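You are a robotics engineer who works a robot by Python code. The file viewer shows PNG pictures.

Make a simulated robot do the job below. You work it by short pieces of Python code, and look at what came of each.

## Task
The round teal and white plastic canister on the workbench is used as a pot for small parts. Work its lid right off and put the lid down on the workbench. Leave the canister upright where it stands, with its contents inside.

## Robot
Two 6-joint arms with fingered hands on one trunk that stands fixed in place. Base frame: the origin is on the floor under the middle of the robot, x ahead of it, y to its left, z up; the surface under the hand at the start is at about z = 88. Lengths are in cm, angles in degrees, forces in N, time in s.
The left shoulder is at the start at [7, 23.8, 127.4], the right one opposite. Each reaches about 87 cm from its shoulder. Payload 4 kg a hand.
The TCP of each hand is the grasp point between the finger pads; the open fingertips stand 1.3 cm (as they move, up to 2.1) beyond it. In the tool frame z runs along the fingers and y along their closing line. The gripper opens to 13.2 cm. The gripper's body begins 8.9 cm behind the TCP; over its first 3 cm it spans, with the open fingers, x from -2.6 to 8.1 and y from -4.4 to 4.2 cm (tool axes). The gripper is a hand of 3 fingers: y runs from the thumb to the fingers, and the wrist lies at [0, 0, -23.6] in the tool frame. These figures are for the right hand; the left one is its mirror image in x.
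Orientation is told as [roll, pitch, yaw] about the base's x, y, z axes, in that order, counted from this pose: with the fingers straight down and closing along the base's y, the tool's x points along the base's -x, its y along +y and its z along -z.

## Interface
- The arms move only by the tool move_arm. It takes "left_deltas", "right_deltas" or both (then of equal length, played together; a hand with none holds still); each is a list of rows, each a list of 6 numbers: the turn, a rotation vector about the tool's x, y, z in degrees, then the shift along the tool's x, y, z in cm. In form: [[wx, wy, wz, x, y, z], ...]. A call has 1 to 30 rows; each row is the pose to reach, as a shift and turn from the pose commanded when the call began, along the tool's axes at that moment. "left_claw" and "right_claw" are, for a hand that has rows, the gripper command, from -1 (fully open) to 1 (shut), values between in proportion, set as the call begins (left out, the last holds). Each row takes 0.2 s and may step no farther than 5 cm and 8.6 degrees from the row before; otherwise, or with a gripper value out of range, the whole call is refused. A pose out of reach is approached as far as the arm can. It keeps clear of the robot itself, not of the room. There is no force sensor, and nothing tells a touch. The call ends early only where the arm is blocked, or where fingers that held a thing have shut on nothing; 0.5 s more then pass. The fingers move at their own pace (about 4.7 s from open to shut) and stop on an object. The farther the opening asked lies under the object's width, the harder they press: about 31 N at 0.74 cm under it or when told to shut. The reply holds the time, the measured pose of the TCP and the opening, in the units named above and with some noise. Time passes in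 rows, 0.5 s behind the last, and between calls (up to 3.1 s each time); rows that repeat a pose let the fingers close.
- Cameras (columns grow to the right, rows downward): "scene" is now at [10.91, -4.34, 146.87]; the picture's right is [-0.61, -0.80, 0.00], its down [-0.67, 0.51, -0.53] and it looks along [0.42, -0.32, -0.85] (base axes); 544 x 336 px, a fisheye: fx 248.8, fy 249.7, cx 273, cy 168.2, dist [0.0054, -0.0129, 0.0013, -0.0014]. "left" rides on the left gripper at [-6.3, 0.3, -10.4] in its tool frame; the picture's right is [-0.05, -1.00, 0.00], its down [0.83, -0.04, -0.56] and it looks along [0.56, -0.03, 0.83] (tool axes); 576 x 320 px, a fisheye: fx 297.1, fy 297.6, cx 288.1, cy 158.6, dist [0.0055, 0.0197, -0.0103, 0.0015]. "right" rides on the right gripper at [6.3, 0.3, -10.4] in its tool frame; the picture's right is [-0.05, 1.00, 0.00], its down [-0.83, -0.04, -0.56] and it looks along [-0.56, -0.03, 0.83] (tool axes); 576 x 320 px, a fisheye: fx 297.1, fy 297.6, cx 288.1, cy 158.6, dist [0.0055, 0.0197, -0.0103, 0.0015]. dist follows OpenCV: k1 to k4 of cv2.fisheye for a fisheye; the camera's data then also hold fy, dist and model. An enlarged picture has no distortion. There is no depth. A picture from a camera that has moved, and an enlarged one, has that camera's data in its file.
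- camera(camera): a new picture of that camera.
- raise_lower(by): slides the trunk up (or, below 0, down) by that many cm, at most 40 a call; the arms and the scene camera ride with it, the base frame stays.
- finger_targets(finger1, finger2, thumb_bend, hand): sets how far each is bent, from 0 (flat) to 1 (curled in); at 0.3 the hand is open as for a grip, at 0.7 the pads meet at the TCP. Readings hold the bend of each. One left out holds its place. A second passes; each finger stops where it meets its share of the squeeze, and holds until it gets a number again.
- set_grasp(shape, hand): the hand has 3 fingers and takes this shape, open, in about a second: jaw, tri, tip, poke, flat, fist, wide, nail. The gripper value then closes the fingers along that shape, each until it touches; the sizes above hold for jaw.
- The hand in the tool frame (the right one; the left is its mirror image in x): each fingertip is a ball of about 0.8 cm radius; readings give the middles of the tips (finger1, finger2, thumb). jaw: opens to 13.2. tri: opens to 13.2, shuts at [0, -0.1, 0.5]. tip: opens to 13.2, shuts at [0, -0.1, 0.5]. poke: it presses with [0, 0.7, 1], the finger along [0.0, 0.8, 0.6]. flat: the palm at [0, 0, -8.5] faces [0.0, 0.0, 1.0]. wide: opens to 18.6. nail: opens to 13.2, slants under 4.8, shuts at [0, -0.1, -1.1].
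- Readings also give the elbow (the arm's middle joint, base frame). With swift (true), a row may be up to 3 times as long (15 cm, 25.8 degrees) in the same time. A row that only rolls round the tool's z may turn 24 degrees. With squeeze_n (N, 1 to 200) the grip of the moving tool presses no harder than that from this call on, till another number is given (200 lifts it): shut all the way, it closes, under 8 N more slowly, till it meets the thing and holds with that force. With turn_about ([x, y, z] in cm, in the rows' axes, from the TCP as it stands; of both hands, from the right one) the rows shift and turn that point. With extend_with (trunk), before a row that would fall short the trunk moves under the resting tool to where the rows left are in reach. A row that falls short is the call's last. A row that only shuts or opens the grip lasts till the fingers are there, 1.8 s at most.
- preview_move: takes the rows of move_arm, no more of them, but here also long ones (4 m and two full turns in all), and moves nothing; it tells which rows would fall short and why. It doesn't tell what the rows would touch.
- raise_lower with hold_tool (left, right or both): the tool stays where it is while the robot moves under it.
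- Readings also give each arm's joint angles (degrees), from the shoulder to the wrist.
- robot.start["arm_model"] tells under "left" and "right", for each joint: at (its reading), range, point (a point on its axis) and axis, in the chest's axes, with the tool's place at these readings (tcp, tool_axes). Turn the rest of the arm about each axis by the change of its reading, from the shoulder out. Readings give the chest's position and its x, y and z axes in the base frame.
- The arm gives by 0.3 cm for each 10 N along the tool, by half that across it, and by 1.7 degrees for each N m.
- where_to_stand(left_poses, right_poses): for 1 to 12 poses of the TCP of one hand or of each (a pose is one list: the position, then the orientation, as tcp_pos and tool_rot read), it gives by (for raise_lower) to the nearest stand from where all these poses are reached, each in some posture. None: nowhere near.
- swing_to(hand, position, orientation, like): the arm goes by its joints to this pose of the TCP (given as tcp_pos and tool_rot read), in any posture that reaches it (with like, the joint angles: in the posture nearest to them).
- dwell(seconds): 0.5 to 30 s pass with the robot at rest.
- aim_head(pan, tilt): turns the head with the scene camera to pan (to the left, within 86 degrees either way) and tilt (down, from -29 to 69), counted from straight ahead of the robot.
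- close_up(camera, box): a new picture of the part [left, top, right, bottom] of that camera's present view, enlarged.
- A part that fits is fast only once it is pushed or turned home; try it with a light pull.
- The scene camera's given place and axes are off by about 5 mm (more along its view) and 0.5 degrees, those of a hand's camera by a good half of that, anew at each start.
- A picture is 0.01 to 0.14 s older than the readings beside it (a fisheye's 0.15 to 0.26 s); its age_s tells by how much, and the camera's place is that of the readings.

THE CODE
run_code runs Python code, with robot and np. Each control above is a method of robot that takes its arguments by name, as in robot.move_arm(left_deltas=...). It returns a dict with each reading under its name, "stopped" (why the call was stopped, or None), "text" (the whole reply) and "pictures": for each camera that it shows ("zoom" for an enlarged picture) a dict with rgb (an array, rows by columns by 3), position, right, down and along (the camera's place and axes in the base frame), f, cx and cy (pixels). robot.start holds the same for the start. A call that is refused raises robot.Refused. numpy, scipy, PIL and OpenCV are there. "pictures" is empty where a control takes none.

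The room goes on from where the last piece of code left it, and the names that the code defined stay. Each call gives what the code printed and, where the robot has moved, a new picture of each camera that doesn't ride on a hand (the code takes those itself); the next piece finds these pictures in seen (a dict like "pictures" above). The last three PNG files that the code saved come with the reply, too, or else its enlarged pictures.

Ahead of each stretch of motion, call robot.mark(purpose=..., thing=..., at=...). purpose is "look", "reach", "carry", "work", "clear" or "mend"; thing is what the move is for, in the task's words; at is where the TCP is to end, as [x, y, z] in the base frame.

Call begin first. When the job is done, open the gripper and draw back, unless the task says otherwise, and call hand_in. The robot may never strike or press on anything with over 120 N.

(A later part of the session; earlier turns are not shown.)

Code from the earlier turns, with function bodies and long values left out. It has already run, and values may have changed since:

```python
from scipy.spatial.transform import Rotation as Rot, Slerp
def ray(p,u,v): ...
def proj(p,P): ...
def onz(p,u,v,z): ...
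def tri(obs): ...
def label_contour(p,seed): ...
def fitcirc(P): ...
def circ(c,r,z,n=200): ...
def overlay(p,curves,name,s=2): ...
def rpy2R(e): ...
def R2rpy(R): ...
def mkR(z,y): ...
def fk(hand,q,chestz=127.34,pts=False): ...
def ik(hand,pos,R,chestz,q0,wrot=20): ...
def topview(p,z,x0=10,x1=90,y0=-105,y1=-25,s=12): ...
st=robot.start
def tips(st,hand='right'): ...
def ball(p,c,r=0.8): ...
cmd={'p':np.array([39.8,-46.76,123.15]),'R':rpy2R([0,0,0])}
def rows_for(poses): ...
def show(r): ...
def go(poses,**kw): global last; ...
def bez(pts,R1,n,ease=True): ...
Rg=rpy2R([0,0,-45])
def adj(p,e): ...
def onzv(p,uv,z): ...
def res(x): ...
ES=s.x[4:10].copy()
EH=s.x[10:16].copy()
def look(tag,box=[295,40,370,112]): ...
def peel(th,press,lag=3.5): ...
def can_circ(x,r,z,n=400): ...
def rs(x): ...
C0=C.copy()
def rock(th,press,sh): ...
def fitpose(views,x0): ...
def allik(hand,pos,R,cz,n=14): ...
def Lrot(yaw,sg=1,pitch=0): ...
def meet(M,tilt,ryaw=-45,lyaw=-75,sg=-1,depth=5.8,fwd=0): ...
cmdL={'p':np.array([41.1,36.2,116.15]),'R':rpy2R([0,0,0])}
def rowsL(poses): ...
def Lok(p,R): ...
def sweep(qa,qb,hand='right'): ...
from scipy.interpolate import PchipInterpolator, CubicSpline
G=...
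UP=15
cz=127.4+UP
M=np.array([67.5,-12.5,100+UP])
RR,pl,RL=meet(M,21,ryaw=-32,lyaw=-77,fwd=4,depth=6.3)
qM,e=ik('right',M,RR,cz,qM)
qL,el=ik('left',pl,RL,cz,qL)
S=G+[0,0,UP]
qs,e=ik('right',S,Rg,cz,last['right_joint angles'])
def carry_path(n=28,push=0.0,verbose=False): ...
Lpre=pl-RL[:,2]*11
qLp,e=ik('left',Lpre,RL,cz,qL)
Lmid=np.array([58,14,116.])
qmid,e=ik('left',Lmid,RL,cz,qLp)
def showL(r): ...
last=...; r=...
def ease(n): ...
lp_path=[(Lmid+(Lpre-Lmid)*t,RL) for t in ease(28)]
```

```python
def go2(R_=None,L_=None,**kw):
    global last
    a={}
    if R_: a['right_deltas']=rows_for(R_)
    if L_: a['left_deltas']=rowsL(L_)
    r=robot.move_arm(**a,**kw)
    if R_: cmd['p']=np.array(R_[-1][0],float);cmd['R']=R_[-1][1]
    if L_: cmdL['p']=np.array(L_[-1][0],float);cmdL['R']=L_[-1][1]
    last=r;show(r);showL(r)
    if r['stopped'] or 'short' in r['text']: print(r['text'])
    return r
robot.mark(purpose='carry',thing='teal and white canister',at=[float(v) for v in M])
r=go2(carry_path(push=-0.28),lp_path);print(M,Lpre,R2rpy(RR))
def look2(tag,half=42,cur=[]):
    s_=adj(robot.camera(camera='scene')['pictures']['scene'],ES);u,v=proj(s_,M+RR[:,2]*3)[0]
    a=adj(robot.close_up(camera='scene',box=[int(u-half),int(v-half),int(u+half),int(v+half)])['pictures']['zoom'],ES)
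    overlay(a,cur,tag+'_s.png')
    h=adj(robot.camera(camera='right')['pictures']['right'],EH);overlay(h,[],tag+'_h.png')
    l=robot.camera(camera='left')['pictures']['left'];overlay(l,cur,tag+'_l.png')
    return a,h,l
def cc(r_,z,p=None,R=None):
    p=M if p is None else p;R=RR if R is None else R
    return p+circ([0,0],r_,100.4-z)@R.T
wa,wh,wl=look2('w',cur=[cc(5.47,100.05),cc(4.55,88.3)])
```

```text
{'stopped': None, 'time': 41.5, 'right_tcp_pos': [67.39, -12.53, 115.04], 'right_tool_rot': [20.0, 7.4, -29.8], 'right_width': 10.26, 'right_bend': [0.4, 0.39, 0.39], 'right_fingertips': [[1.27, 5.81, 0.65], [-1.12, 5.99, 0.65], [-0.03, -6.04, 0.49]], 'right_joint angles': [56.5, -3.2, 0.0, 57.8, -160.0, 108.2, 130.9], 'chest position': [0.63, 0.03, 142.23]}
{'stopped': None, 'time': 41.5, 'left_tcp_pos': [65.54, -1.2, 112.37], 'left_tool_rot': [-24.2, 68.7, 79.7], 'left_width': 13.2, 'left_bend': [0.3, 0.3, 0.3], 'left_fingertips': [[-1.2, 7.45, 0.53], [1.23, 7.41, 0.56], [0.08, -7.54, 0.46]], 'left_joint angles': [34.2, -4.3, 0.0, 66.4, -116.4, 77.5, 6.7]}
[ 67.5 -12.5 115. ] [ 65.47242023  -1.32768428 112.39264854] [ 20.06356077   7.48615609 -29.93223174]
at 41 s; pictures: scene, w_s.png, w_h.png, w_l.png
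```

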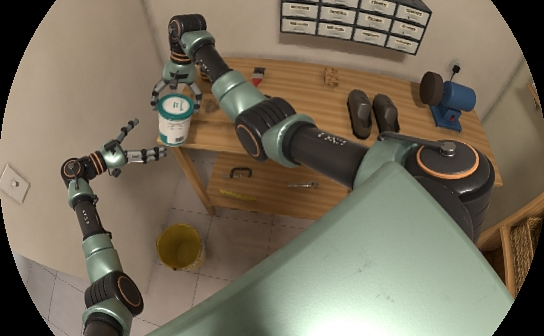

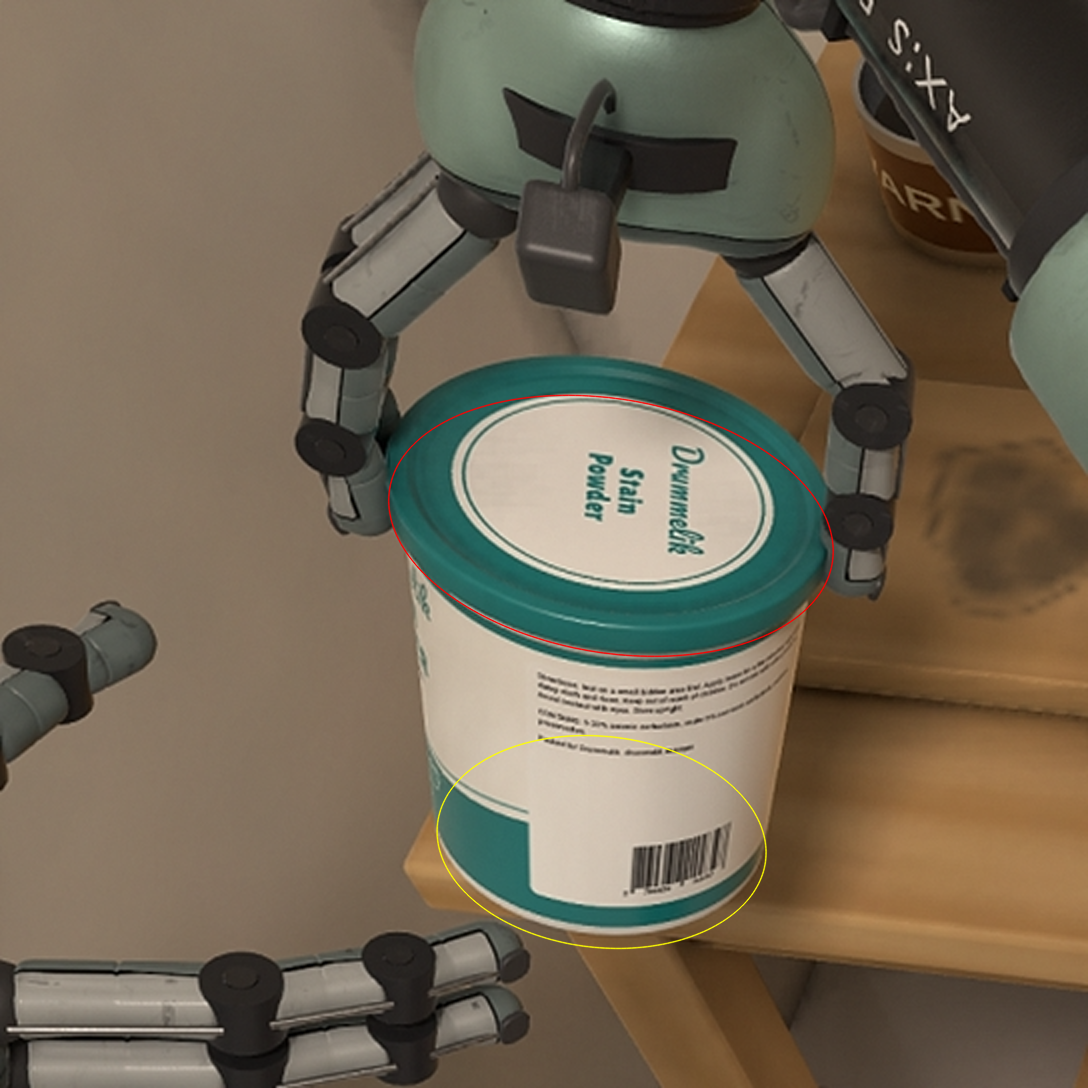

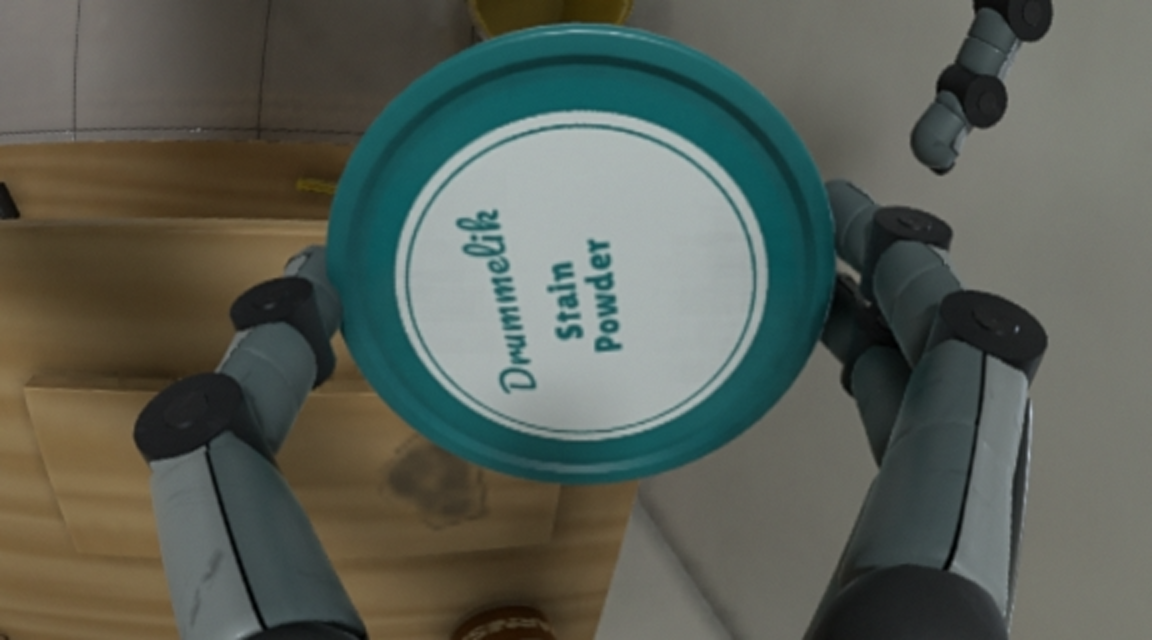

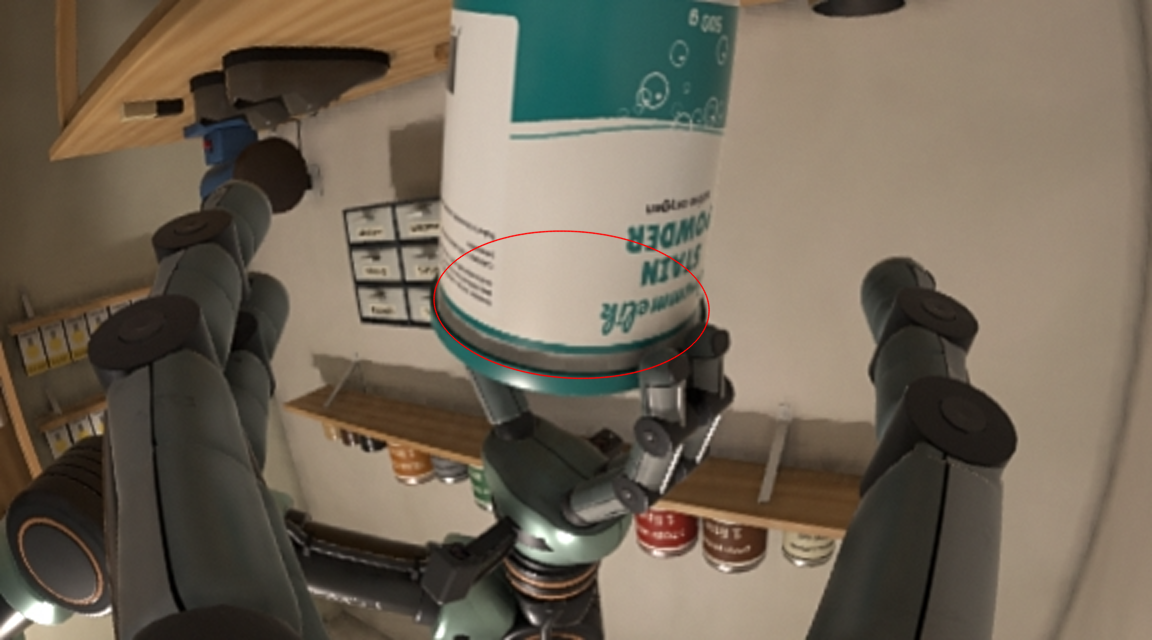

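```python
dR=Rot.from_rotvec(RR[:,1]*-1.7,degrees=True).as_matrix()
ax=dR@RR[:,2];print(RR.T@ax)
RL2=dR@RL;pl2=M+ax*6.3+RL2[:,2]*1.1+[-0.1,0,0]
Lp=[(Lpre+(pl2-Lpre)*t,Slerp([0,1],Rot.from_matrix([RL,RL2]))(min(t,1)).as_matrix()) for t in ease(8)]
pv=robot.preview_move(left_deltas=rowsL(Lp));print(pv['text'])
if 'every row' in pv['text']:
    robot.mark(purpose='reach',thing='body of the teal and white canister',at=[float(v) for v in pl2])
    r=go2(L_=Lp);print(pl2)
    if np.linalg.norm(np.array(r['left_tcp_pos'])-pl2)<0.6:
        r=go2(L_=[(pl2,RL2)],left_claw=1,squeeze_n=31)
xa,xh,xl=look2('x',cur=[cc(5.47,100.05)])
```

```text
[-2.96662441e-02 -2.06478225e-17  9.99559860e-01]
every row is in reach
left fingertips at the last pose, as now bent (base frame): [[61.3, -12.9, 106.2], [61.1, -13.7, 108.5], [75.6, -10.2, 109.9]]
{'stopped': None, 'time': 44.2, 'right_tcp_pos': [67.52, -12.5, 115.06], 'right_tool_rot': [20.0, 7.4, -29.8], 'right_width': 10.26, 'right_bend': [0.4, 0.39, 0.39], 'right_fingertips': [[1.27, 5.81, 0.65], [-1.12, 5.99, 0.65], [-0.03, -6.04, 0.49]], 'right_joint angles': [56.5, -3.1, 0.0, 57.8, -159.9, 108.2, 130.9], 'chest position': [0.55, -0.03, 142.33]}
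{'stopped': None, 'time': 44.2, 'left_tcp_pos': [68.34, -11.34, 108.83], 'left_tool_rot': [-27.8, 68.9, 75.8], 'left_width': 13.2, 'left_bend': [0.3, 0.3, 0.3], 'left_fingertips': [[-1.2, 7.45, 0.53], [1.23, 7.41, 0.56], [0.08, -7.54, 0.46]], 'left_joint angles': [45.7, -13.2, 0.0, 37.7, -116.9, 63.8, -7.7]}
[ 68.24252385 -11.34445595 108.76663241]
{'stopped': None, 'time': 47.1, 'right_tcp_pos': [67.32, -12.62, 115.23], 'right_tool_rot': [20.1, 7.5, -29.6], 'right_width': 10.25, 'right_bend': [0.4, 0.39, 0.39], 'right_fingertips': [[1.27, 5.81, 0.65], [-1.12, 5.99, 0.65], [-0.03, -6.04, 0.49]], 'right_joint angles': [56.4, -3.1, 0.0, 58.0, -159.8, 108.3, 130.8], 'chest position': [0.56, -0.04, 142.33]}
{'stopped': None, 'time': 47.1, 'left_tcp_pos': [68.35, -11.35, 108.8], 'left_tool_rot': [-27.0, 69.2, 76.4], 'left_width': 8.45, 'left_bend': [0.45, 0.44, 0.44], 'left_fingertips': [[-1.2, 5.05, 0.51], [1.18, 5.07, 0.49], [0.05, -5.3, 0.43]], 'left_joint angles': [46.0, -13.2, 0.0, 37.2, -116.7, 63.8, -7.7]}
at 47 s; pictures: scene, x_s.png, x_h.png, x_l.png
```

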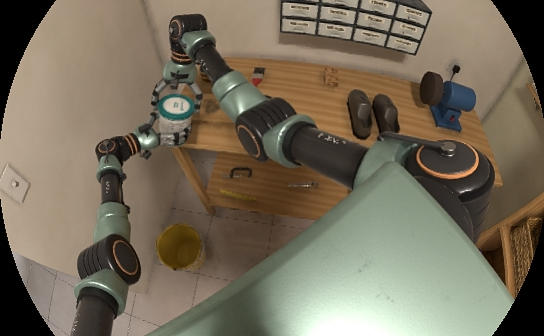

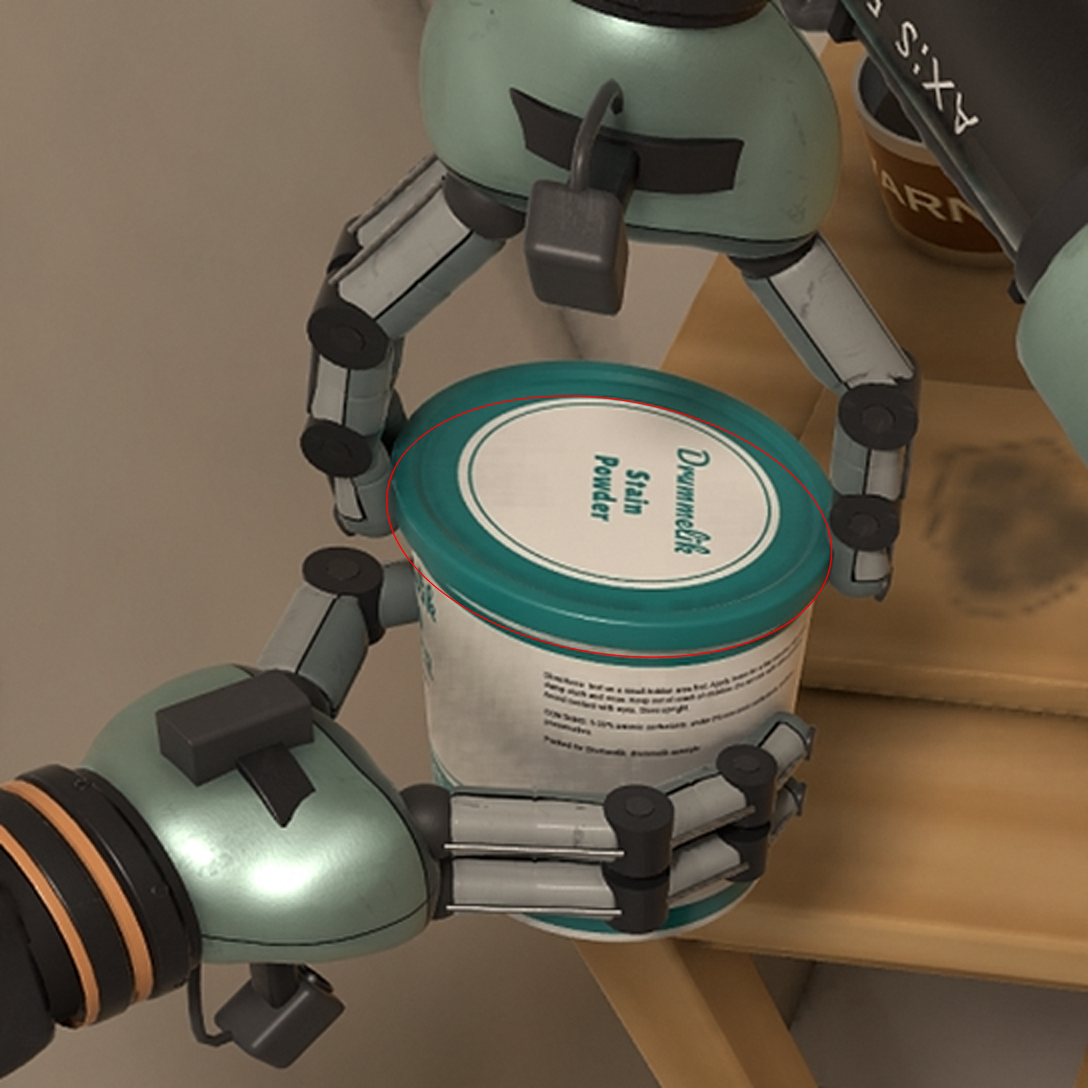

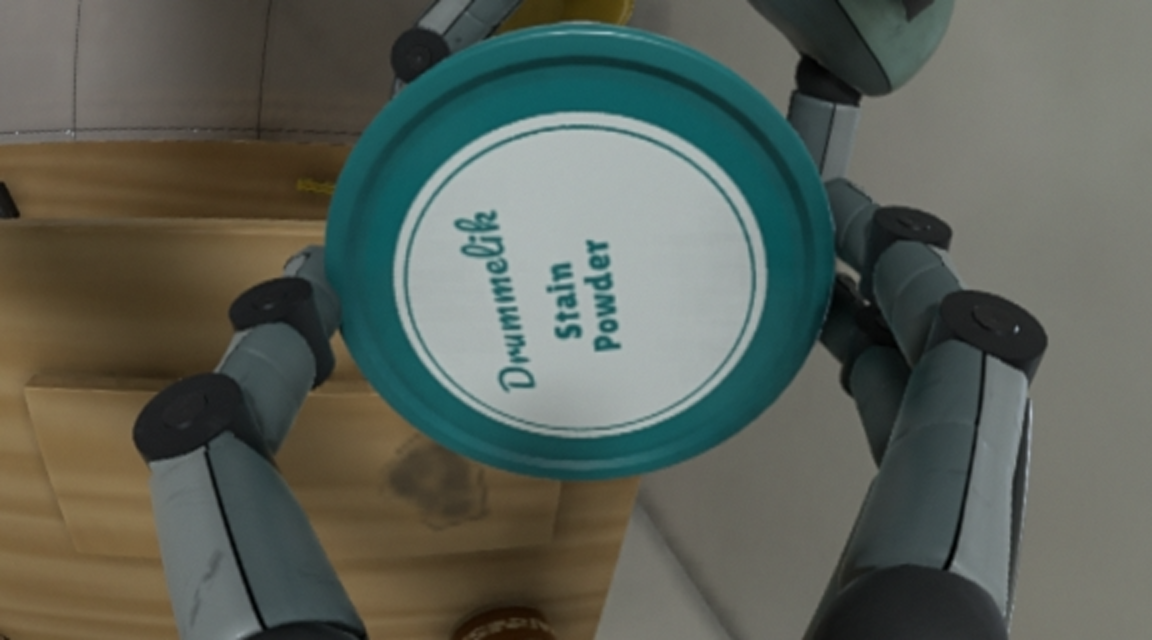

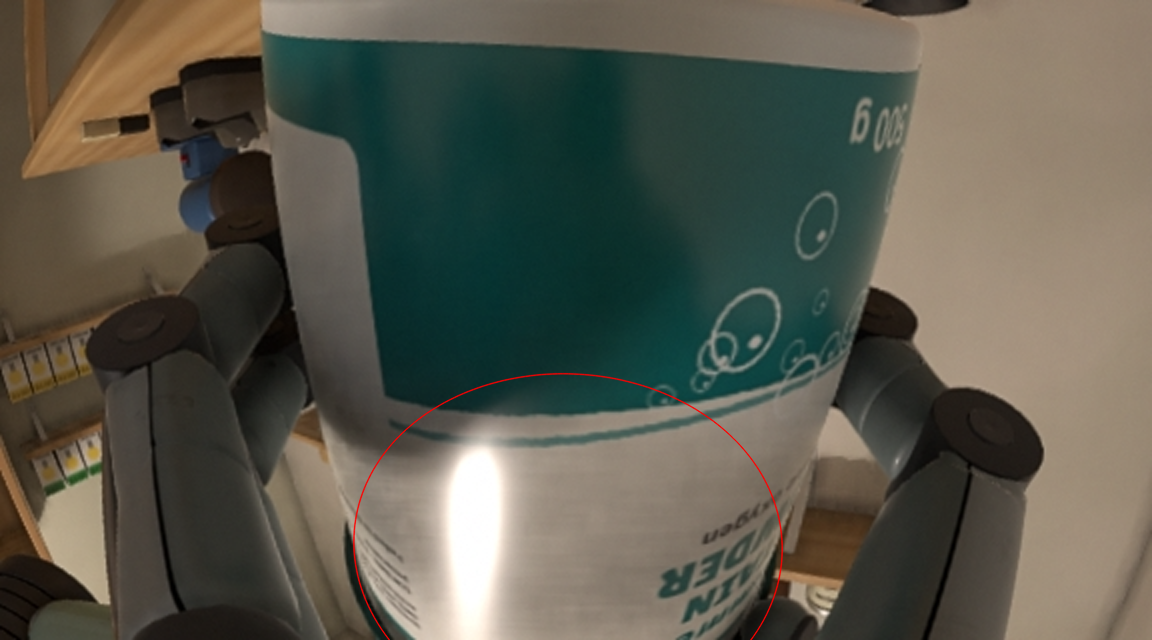

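```python
up=-RR[:,2]
robot.mark(purpose='work',thing='lid of the teal and white canister',at=[float(v) for v in M+up*1.4])
r=go2([(M+up*d,RR) for d in (0.2,0.4,0.6,0.8,1.0,1.2,1.4)]);print(cmd['p'],cmdL['p'])
ya,yh,yl=look2('y',cur=[cc(5.47,100.05)])
```

```text
{'stopped': None, 'time': 49.0, 'right_tcp_pos': [67.16, -13.04, 116.5], 'right_tool_rot': [20.2, 7.5, -29.7], 'right_width': 10.23, 'right_bend': [0.4, 0.39, 0.39], 'right_fingertips': [[1.27, 5.81, 0.65], [-1.12, 5.99, 0.65], [-0.03, -6.04, 0.49]], 'right_joint angles': [57.2, -2.5, 0.0, 59.2, -159.1, 110.1, 131.4], 'chest position': [0.56, -0.04, 142.33]}
{'stopped': None, 'time': 49.0, 'left_tcp_pos': [68.32, -11.4, 108.79], 'left_tool_rot': [-27.8, 69.1, 75.7], 'left_width': 8.45, 'left_bend': [0.45, 0.44, 0.45], 'left_fingertips': [[-1.2, 5.05, 0.51], [1.18, 5.07, 0.49], [0.02, -5.25, 0.38]], 'left_joint angles': [45.7, -13.2, 0.0, 37.4, -116.6, 63.7, -8.0]}
[ 67.40882741 -13.00171513 116.30382878] [ 68.24252385 -11.34445595 108.76663241]
at 49 s; pictures: scene, y_s.png, y_h.png, y_l.png
```

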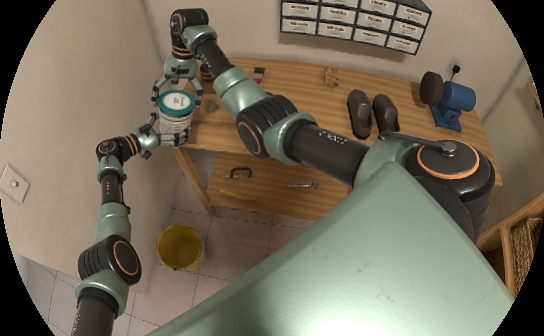

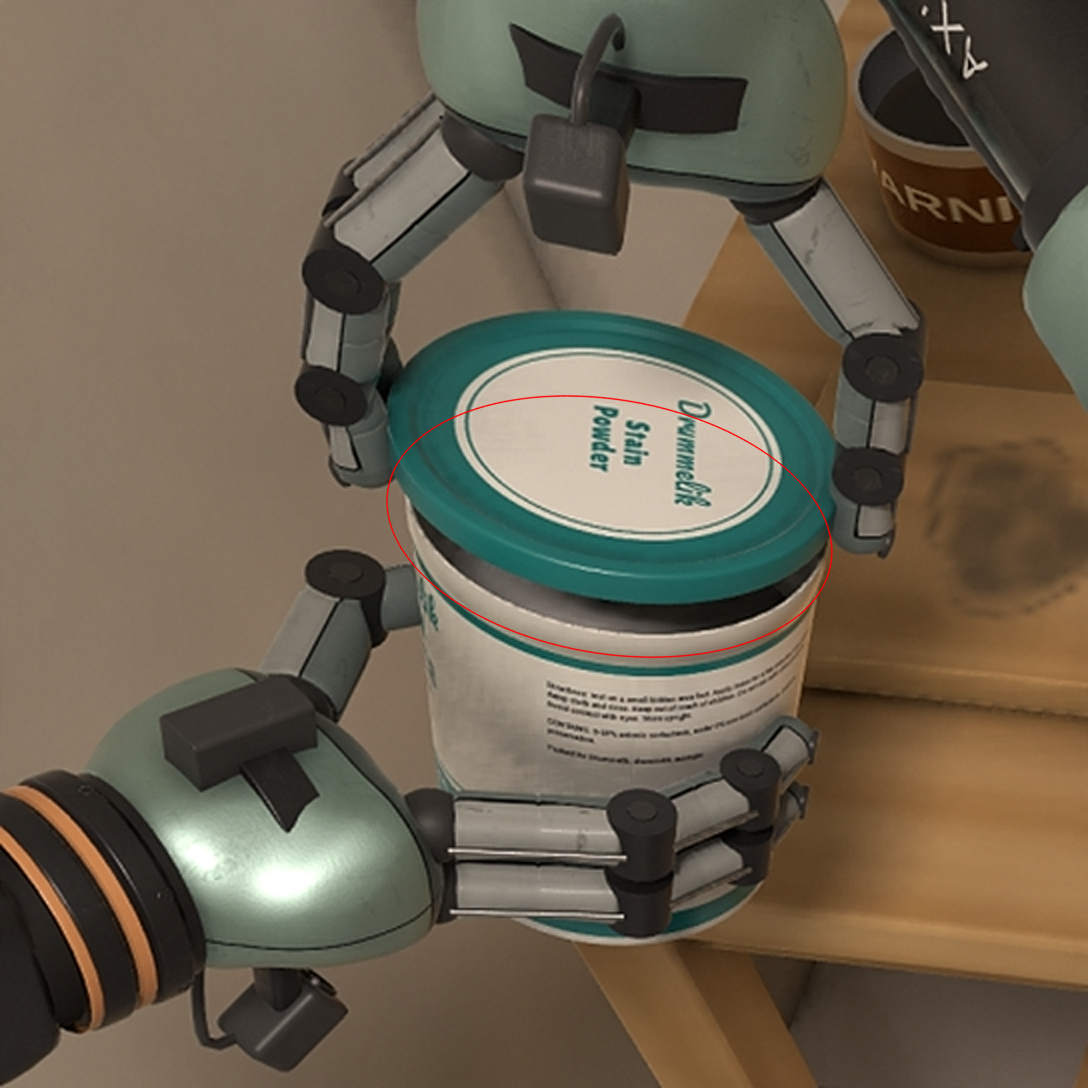

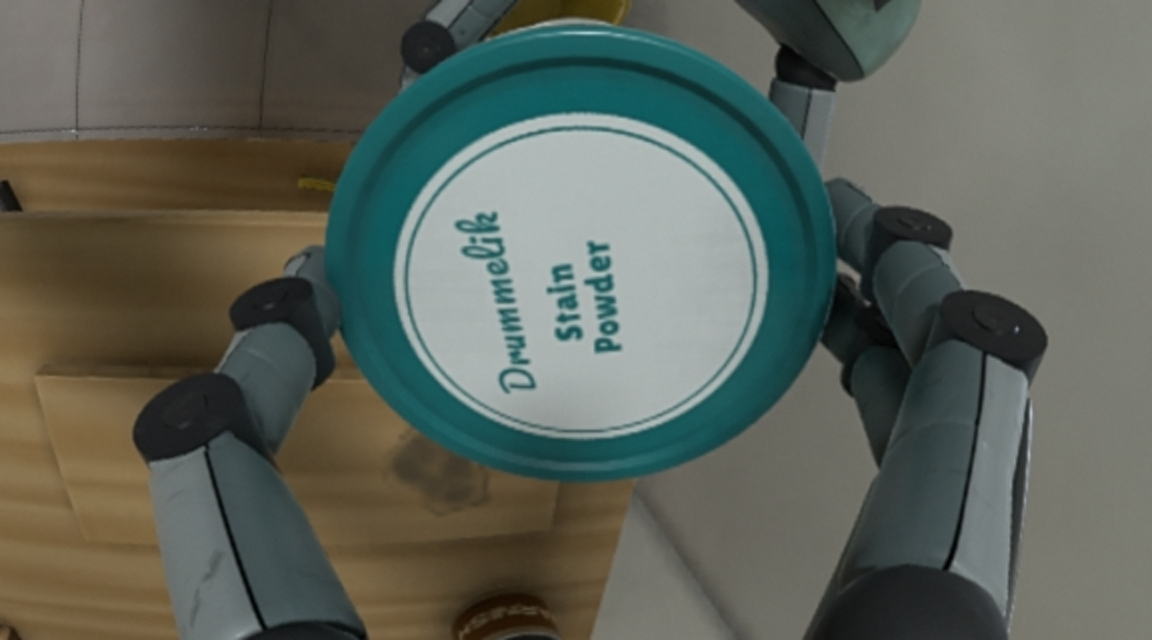

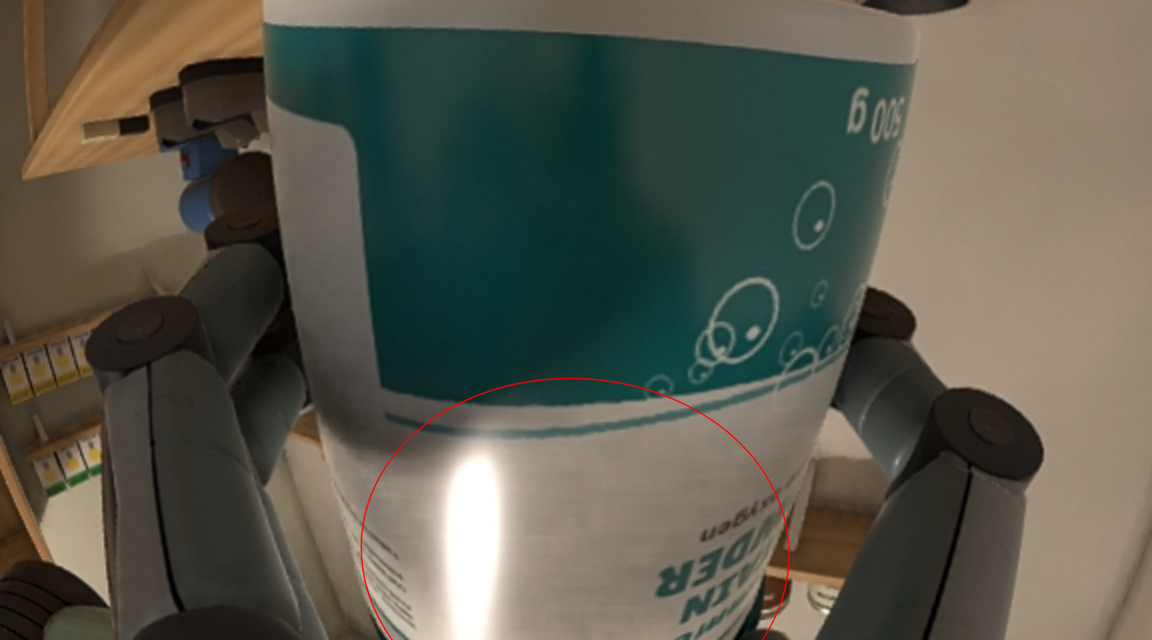

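```python
Rv=rpy2R([0,0,-32]);A=np.array([51.0,-47.4,89.85])
def spline_path(pts,Ra,Rb,n,r0,r1):
    pts=np.array(pts,float);d=np.r_[0,np.cumsum(np.linalg.norm(np.diff(pts,axis=0),axis=1))]
    f=PchipInterpolator(d/d[-1],pts);sl=Slerp([0,1],Rot.from_matrix([Ra,Rb]));u=np.arange(1,n+1)/n;u=0.3*u+0.7*(3*u*u-2*u**3)
    return [(f(t),sl(float(np.clip((t-r0)/(r1-r0),0,1))).as_matrix()) for t in u]
Mc=M+[-0.15,-0.1,0.1]
def clear_can(path,tp):
    o=[]
    for (p0,R0_),(p1,R1_) in zip(path,path[1:]):
      for t in (0.25,0.5,0.75,1):
        v=((1-t)*(p0+tp@R0_.T)+t*(p1+tp@R1_.T)-Mc)@RR
        dr=np.maximum(np.hypot(v[:,0],v[:,1])-5.25,0);dz=np.maximum(-v[:,2]-0.5,0);o.append(np.hypot(dr,dz).min()-0.8)
    return np.array(o).reshape(-1,4).min(1).round(1)
tp=np.array(r['right_fingertips'])
pts=[cmd['p'],M+up*3.6+[0.3,-0.6,0],[68.0,-20,116.6],[66.0,-28,112.8],[58,-40.5,103],[51.8,-46.8,95.5],A+[0,0,2.0]]
P1=spline_path(pts,RR,Rv,20,0.2,0.78)
q=qM
for p,R in P1:
    q,e=ik('right',p,R,142.33,q);print(p.round(1),q.round(0),round(e,2))
print(clear_can(P1,tp));print(robot.preview_move(right_deltas=rows_for(P1+[(A,Rv)]))['text'])
```

```text
[ 67.5 -13.5 117.5] [  60.   -2.    0.   56. -159.  109.  131.] 0.0
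[ 67.6 -14.4 118.4] [  60.   -1.    0.   55. -158.  110.  131.] 0.0
[ 67.7 -16.  118.1] [  61.    1.    0.   55. -157.  110.  129.] 0.0
[ 67.9 -18.4 117.2] [  61.    3.    0.   53. -156.  109.  127.] 0.0
[ 68.  -20.9 116.3] [  60.    6.    0.   52. -154.  108.  125.] 0.0
[ 67.5 -23.5 115.1] [  59.    8.    0.   52. -155.  108.  123.] 0.0
[ 66.6 -26.2 113.8] [  57.   10.    0.   54. -155.  109.  121.] 0.0
[ 65.7 -28.9 112.3] [  55.   12.    0.   55. -156.  109.  119.] 0.0
[ 64.4 -31.4 110.6] [  52.   14.    0.   58. -157.  109.  118.] 0.0
[ 63.  -33.9 108.8] [  48.   17.    0.   60. -157.  109.  117.] 0.0
[ 61.3 -36.3 106.8] [  44.   19.    0.   63. -158.  108.  116.] 0.0
[ 59.6 -38.5 104.9] [  41.   21.    0.   66. -158.  107.  115.] 0.0
[ 58.  -40.5 103. ] [  37.   23.    0.   68. -158.  106.  114.] 0.0
[ 56.2 -42.5 101.1] [  33.   25.    0.   70. -158.  104.  114.] 0.0
[ 54.4 -44.4  99.4] [  29.   27.    0.   71. -156.  102.  113.] 0.0
[ 53.  -45.8  97.7] [  26.   29.    0.   71. -154.  100.  113.] 0.0
[ 52.  -46.6  96. ] [  24.   30.    0.   70. -152.   97.  112.] 0.0
[ 51.5 -47.1  94.4] [  23.   30.    0.   69. -152.   95.  111.] 0.0
[ 51.2 -47.3  92.9] [  23.   30.    0.   67. -153.   92.  111.] 0.0
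[ 51.  -47.4  91.8] [  22.   30.    0.   65. -153.   91.  110.] 0.0
[ 1.   1.8  2.   2.1  1.8  1.8  3.   5.5  8.5 11.7 14.9 18.1 21.1 24.1
 26.8 29.  30.6 31.7 32.4]
every row is in reach
right fingertips at the last pose, as now bent (base frame): [[53.0, -41.8, 89.4], [55.1, -43.0, 89.4], [47.7, -52.5, 89.5]]
at 49 s; pictures: scene
```

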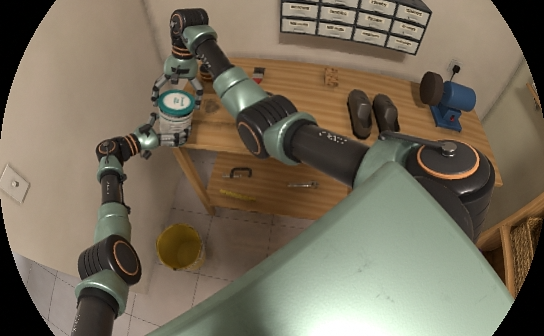

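```python
pts[-1]=A
P1=spline_path(pts,RR,Rv,22,0.2,0.76);print(clear_can(P1,tp)[:8])
robot.mark(purpose='carry',thing='lid of the teal and white canister',at=[float(v) for v in A])
r=go2(P1)
def lookat(tag,P,half=40,cur=[]):
    s_=adj(robot.camera(camera='scene')['pictures']['scene'],ES);u,v=proj(s_,P)[0]
    a=adj(robot.close_up(camera='scene',box=[int(u-half),int(v-half),int(u+half),int(v+half)])['pictures']['zoom'],ES)
    overlay(a,cur,tag+'.png');return a
la=lookat('lid_s',A,cur=[circ(C0,4.55,88.3)])
lh=adj(robot.camera(camera='right')['pictures']['right'],EH);overlay(lh,[circ(C0,4.55,88.3)],'lid_h.png')
ca=lookat('can_s',M+RR[:,2]*4,half=32,cur=[cc(5.2,100.85,Mc),cc(4.55,88.3,Mc)])
```

```text
[0.9 1.7 2.  2.1 2.  1.8 2.1 4. ]
{'stopped': None, 'time': 53.7, 'right_tcp_pos': [50.78, -47.51, 90.17], 'right_tool_rot': [0.3, 0.0, -32.0], 'right_width': 10.19, 'right_bend': [0.4, 0.39, 0.4], 'right_fingertips': [[1.27, 5.81, 0.65], [-1.12, 5.99, 0.65], [0.01, -6.05, 0.44]], 'right_joint angles': [21.1, 29.4, 0.0, 64.7, -152.5, 88.4, 109.9], 'chest position': [0.58, -0.12, 142.33]}
{'stopped': None, 'time': 53.7, 'left_tcp_pos': [68.3, -11.45, 108.8], 'left_tool_rot': [-27.9, 69.1, 75.7], 'left_width': 8.45, 'left_bend': [0.45, 0.44, 0.45], 'left_fingertips': [[-1.2, 5.05, 0.51], [1.18, 5.07, 0.49], [0.02, -5.25, 0.38]], 'left_joint angles': [45.9, -13.1, 0.0, 37.1, -116.5, 63.7, -8.2]}
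at 54 s; pictures: scene, lid_s.png, lid_h.png, can_s.png
```

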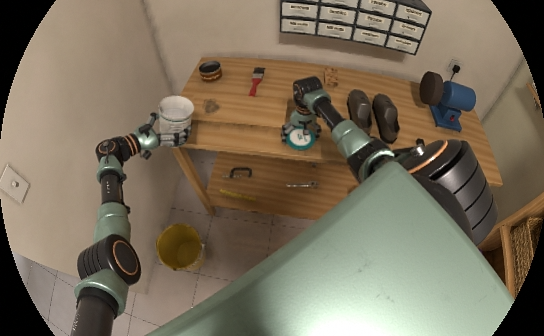

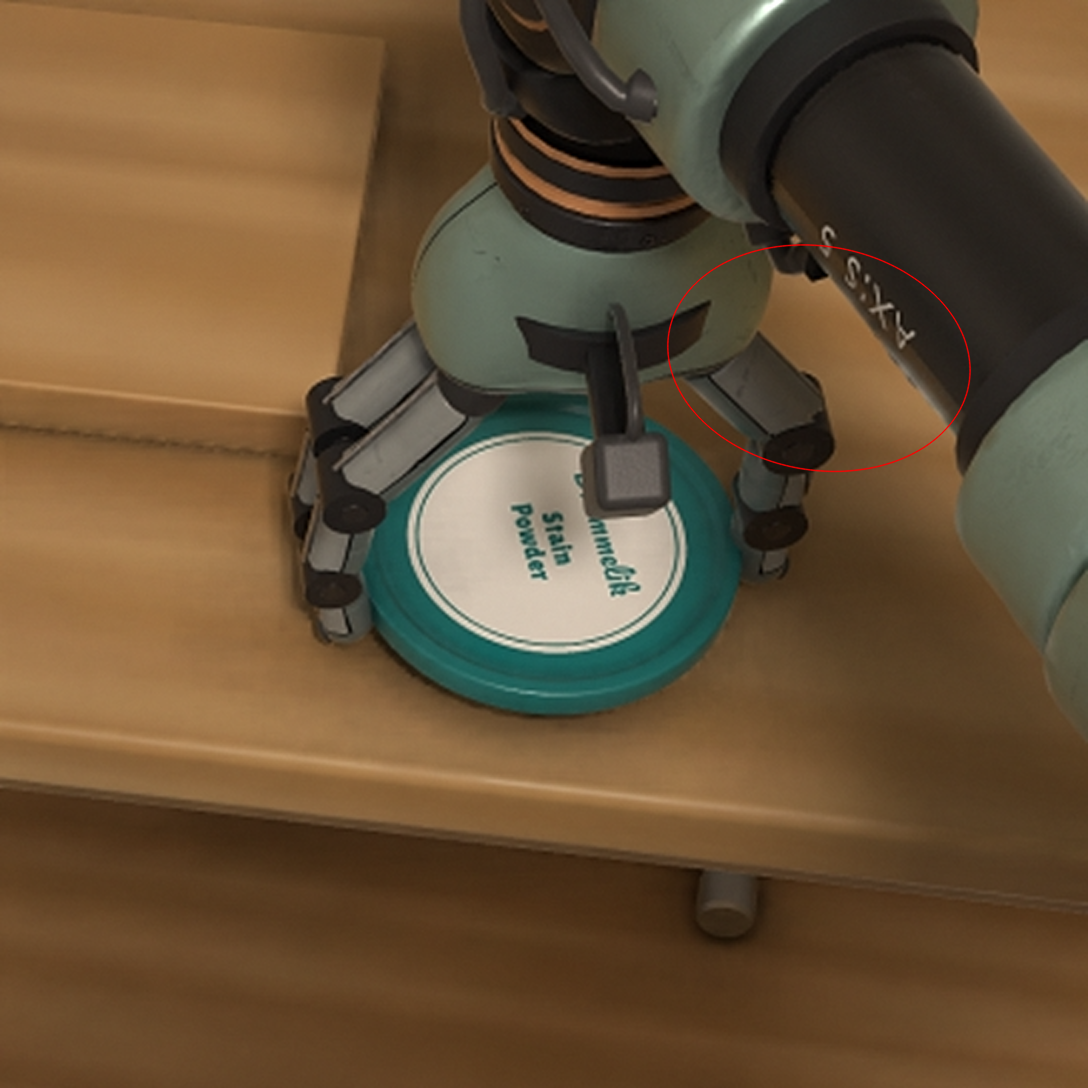

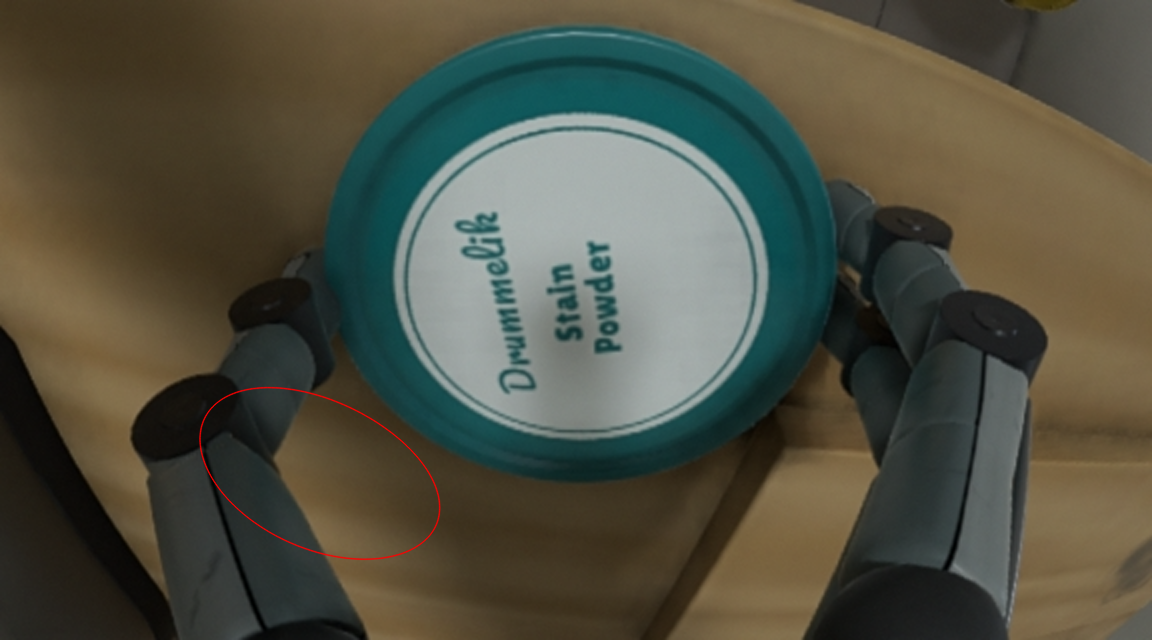

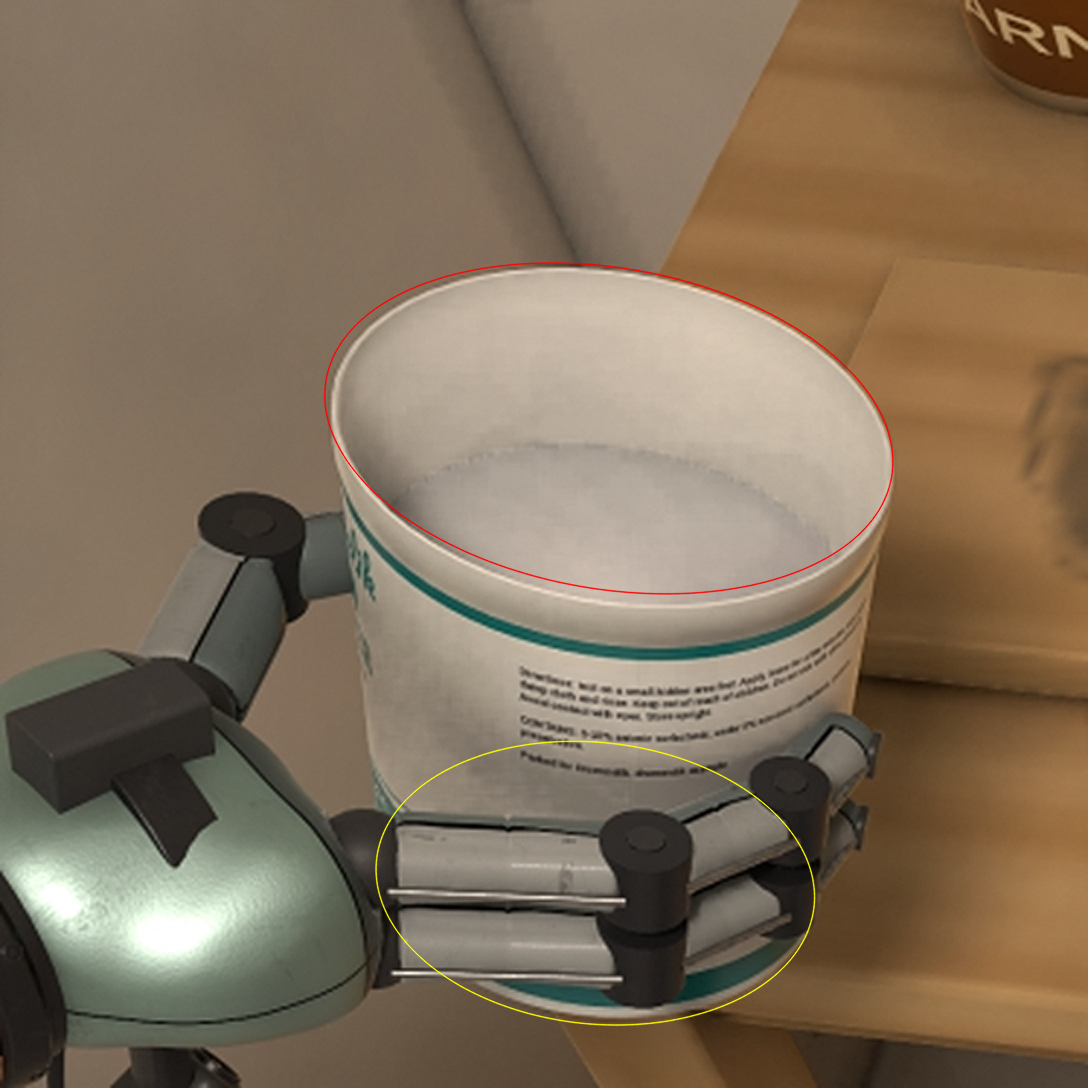

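```python
robot.mark(purpose='clear',thing='lid of the teal and white canister',at=[float(v) for v in A-[0,0,0.2]])
r=go2([(A-[0,0,0.2],Rv)]*3,right_claw=-0.95)
lh2=adj(robot.camera(camera='right')['pictures']['right'],EH);overlay(lh2,[],'lid_h2.png')
H=M+up*3.8
pts2=[cmd['p'],[51.6,-47,95.5],[58,-40.5,103],[66.0,-28,112.8],[68.0,-21,116.3],[67.7,-16,118.3],H]
P2=spline_path(pts2,Rv,RR,17,0.25,0.80);print(clear_can(P2,np.array([[1.2,7.4,.5],[-1.2,7.4,.5],[0,-7.5,.4]])))
print(robot.preview_move(right_deltas=rows_for(P2+[(M-up*1.0,RR)]))['text'])
```

```text
{'stopped': None, 'time': 55.4, 'right_tcp_pos': [50.87, -47.38, 89.93], 'right_tool_rot': [0.3, 0.0, -32.0], 'right_width': 12.86, 'right_bend': [0.31, 0.31, 0.31], 'right_fingertips': [[1.14, 7.14, 0.53], [-1.23, 7.26, 0.53], [-0.01, -7.41, 0.38]], 'right_joint angles': [21.3, 29.0, 0.0, 64.0, -152.9, 87.9, 109.8], 'chest position': [0.57, -0.12, 142.33]}
{'stopped': None, 'time': 55.4, 'left_tcp_pos': [68.25, -11.37, 108.72], 'left_tool_rot': [-27.9, 69.1, 75.7], 'left_width': 8.45, 'left_bend': [0.45, 0.44, 0.45], 'left_fingertips': [[-1.2, 5.05, 0.51], [1.18, 5.07, 0.49], [0.02, -5.25, 0.38]], 'left_joint angles': [45.9, -13.1, 0.0, 37.0, -116.5, 63.7, -8.2]}
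[30.7 29.6 27.7 24.7 20.8 17.1 13.3  9.5  5.8  2.9  1.9  2.   2.3  2.5
  2.4  2.5]
every row is in reach
right fingertips at the last pose, as now bent (base frame): [[70.1, -5.6, 116.3], [72.2, -6.7, 116.1], [63.7, -17.8, 111.3]]
at 55 s; pictures: scene, lid_h2.png
```

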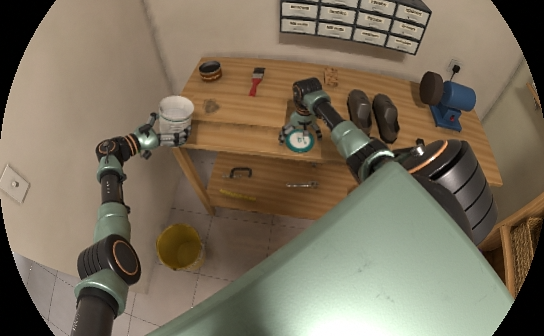

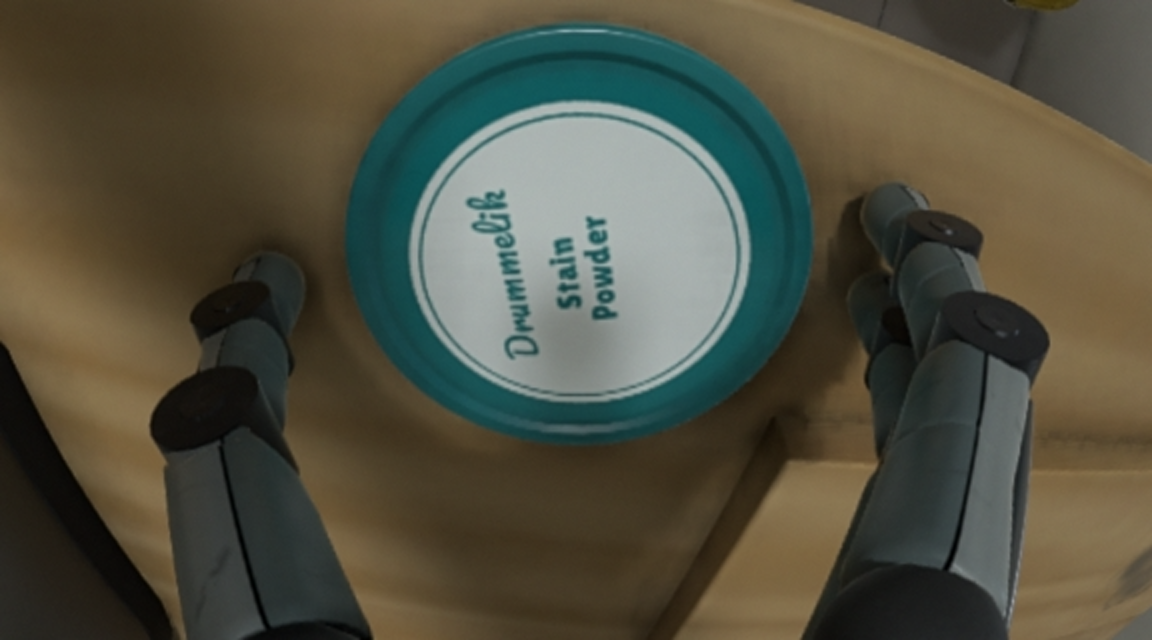

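```python
zl=adj(robot.close_up(camera='right',box=[170,10,410,225])['pictures']['zoom'],EH);cl=label_contour(zl,(380,300))
for zz in (88.8,89.0,89.2,89.4): print(zz,fitcirc(onzv(zl,cl,zz)))
robot.mark(purpose='reach',thing='teal and white canister',at=[float(v) for v in M-up*1.0])
r=go2(P2);print(H)
cur=[cc(5.2,100.7,Mc),cc(4.55,88.3,Mc)]
ca2=lookat('can_s',M+RR[:,2]*2,half=36,cur=cur)
ch=adj(robot.close_up(camera='right',box=[170,0,410,220])['pictures']['zoom'],EH);overlay(ch,cur[:1],'can_h.png')
cl2=robot.camera(camera='left')['pictures']['left'];overlay(cl2,[],'can_l.png')
```

```text
88.8 (array([ 51.12588866, -47.63571579]), np.float64(3.972427624701656), np.float64(0.007531490758487616))
89.0 (array([ 51.03221669, -47.5727377 ]), np.float64(3.9060533969767106), np.float64(0.007405649099446226))
89.2 (array([ 50.93854472, -47.50975961]), np.float64(3.8396791692520615), np.float64(0.007279807440404485))
89.4 (array([ 50.84487276, -47.44678152]), np.float64(3.7733049415253745), np.float64(0.007153965781363073))
{'stopped': None, 'time': 59.4, 'right_tcp_pos': [67.17, -13.69, 118.76], 'right_tool_rot': [20.1, 7.5, -29.7], 'right_width': 12.86, 'right_bend': [0.31, 0.31, 0.31], 'right_fingertips': [[1.14, 7.14, 0.53], [-1.23, 7.26, 0.53], [-0.01, -7.41, 0.38]], 'right_joint angles': [58.7, -1.9, 0.0, 60.4, -158.4, 112.7, 132.2], 'chest position': [0.72, -0.08, 142.3]}
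{'stopped': None, 'time': 59.4, 'left_tcp_pos': [68.35, -11.44, 108.75], 'left_tool_rot': [-27.9, 69.1, 75.7], 'left_width': 8.45, 'left_bend': [0.45, 0.44, 0.45], 'left_fingertips': [[-1.2, 5.05, 0.51], [1.18, 5.07, 0.49], [0.02, -5.25, 0.38]], 'left_joint angles': [45.7, -13.2, 0.0, 37.4, -116.6, 63.7, -8.0]}
[ 67.25253154 -13.86179821 118.53896383]
at 59 s; pictures: scene, can_s.png, can_h.png, can_l.png
```

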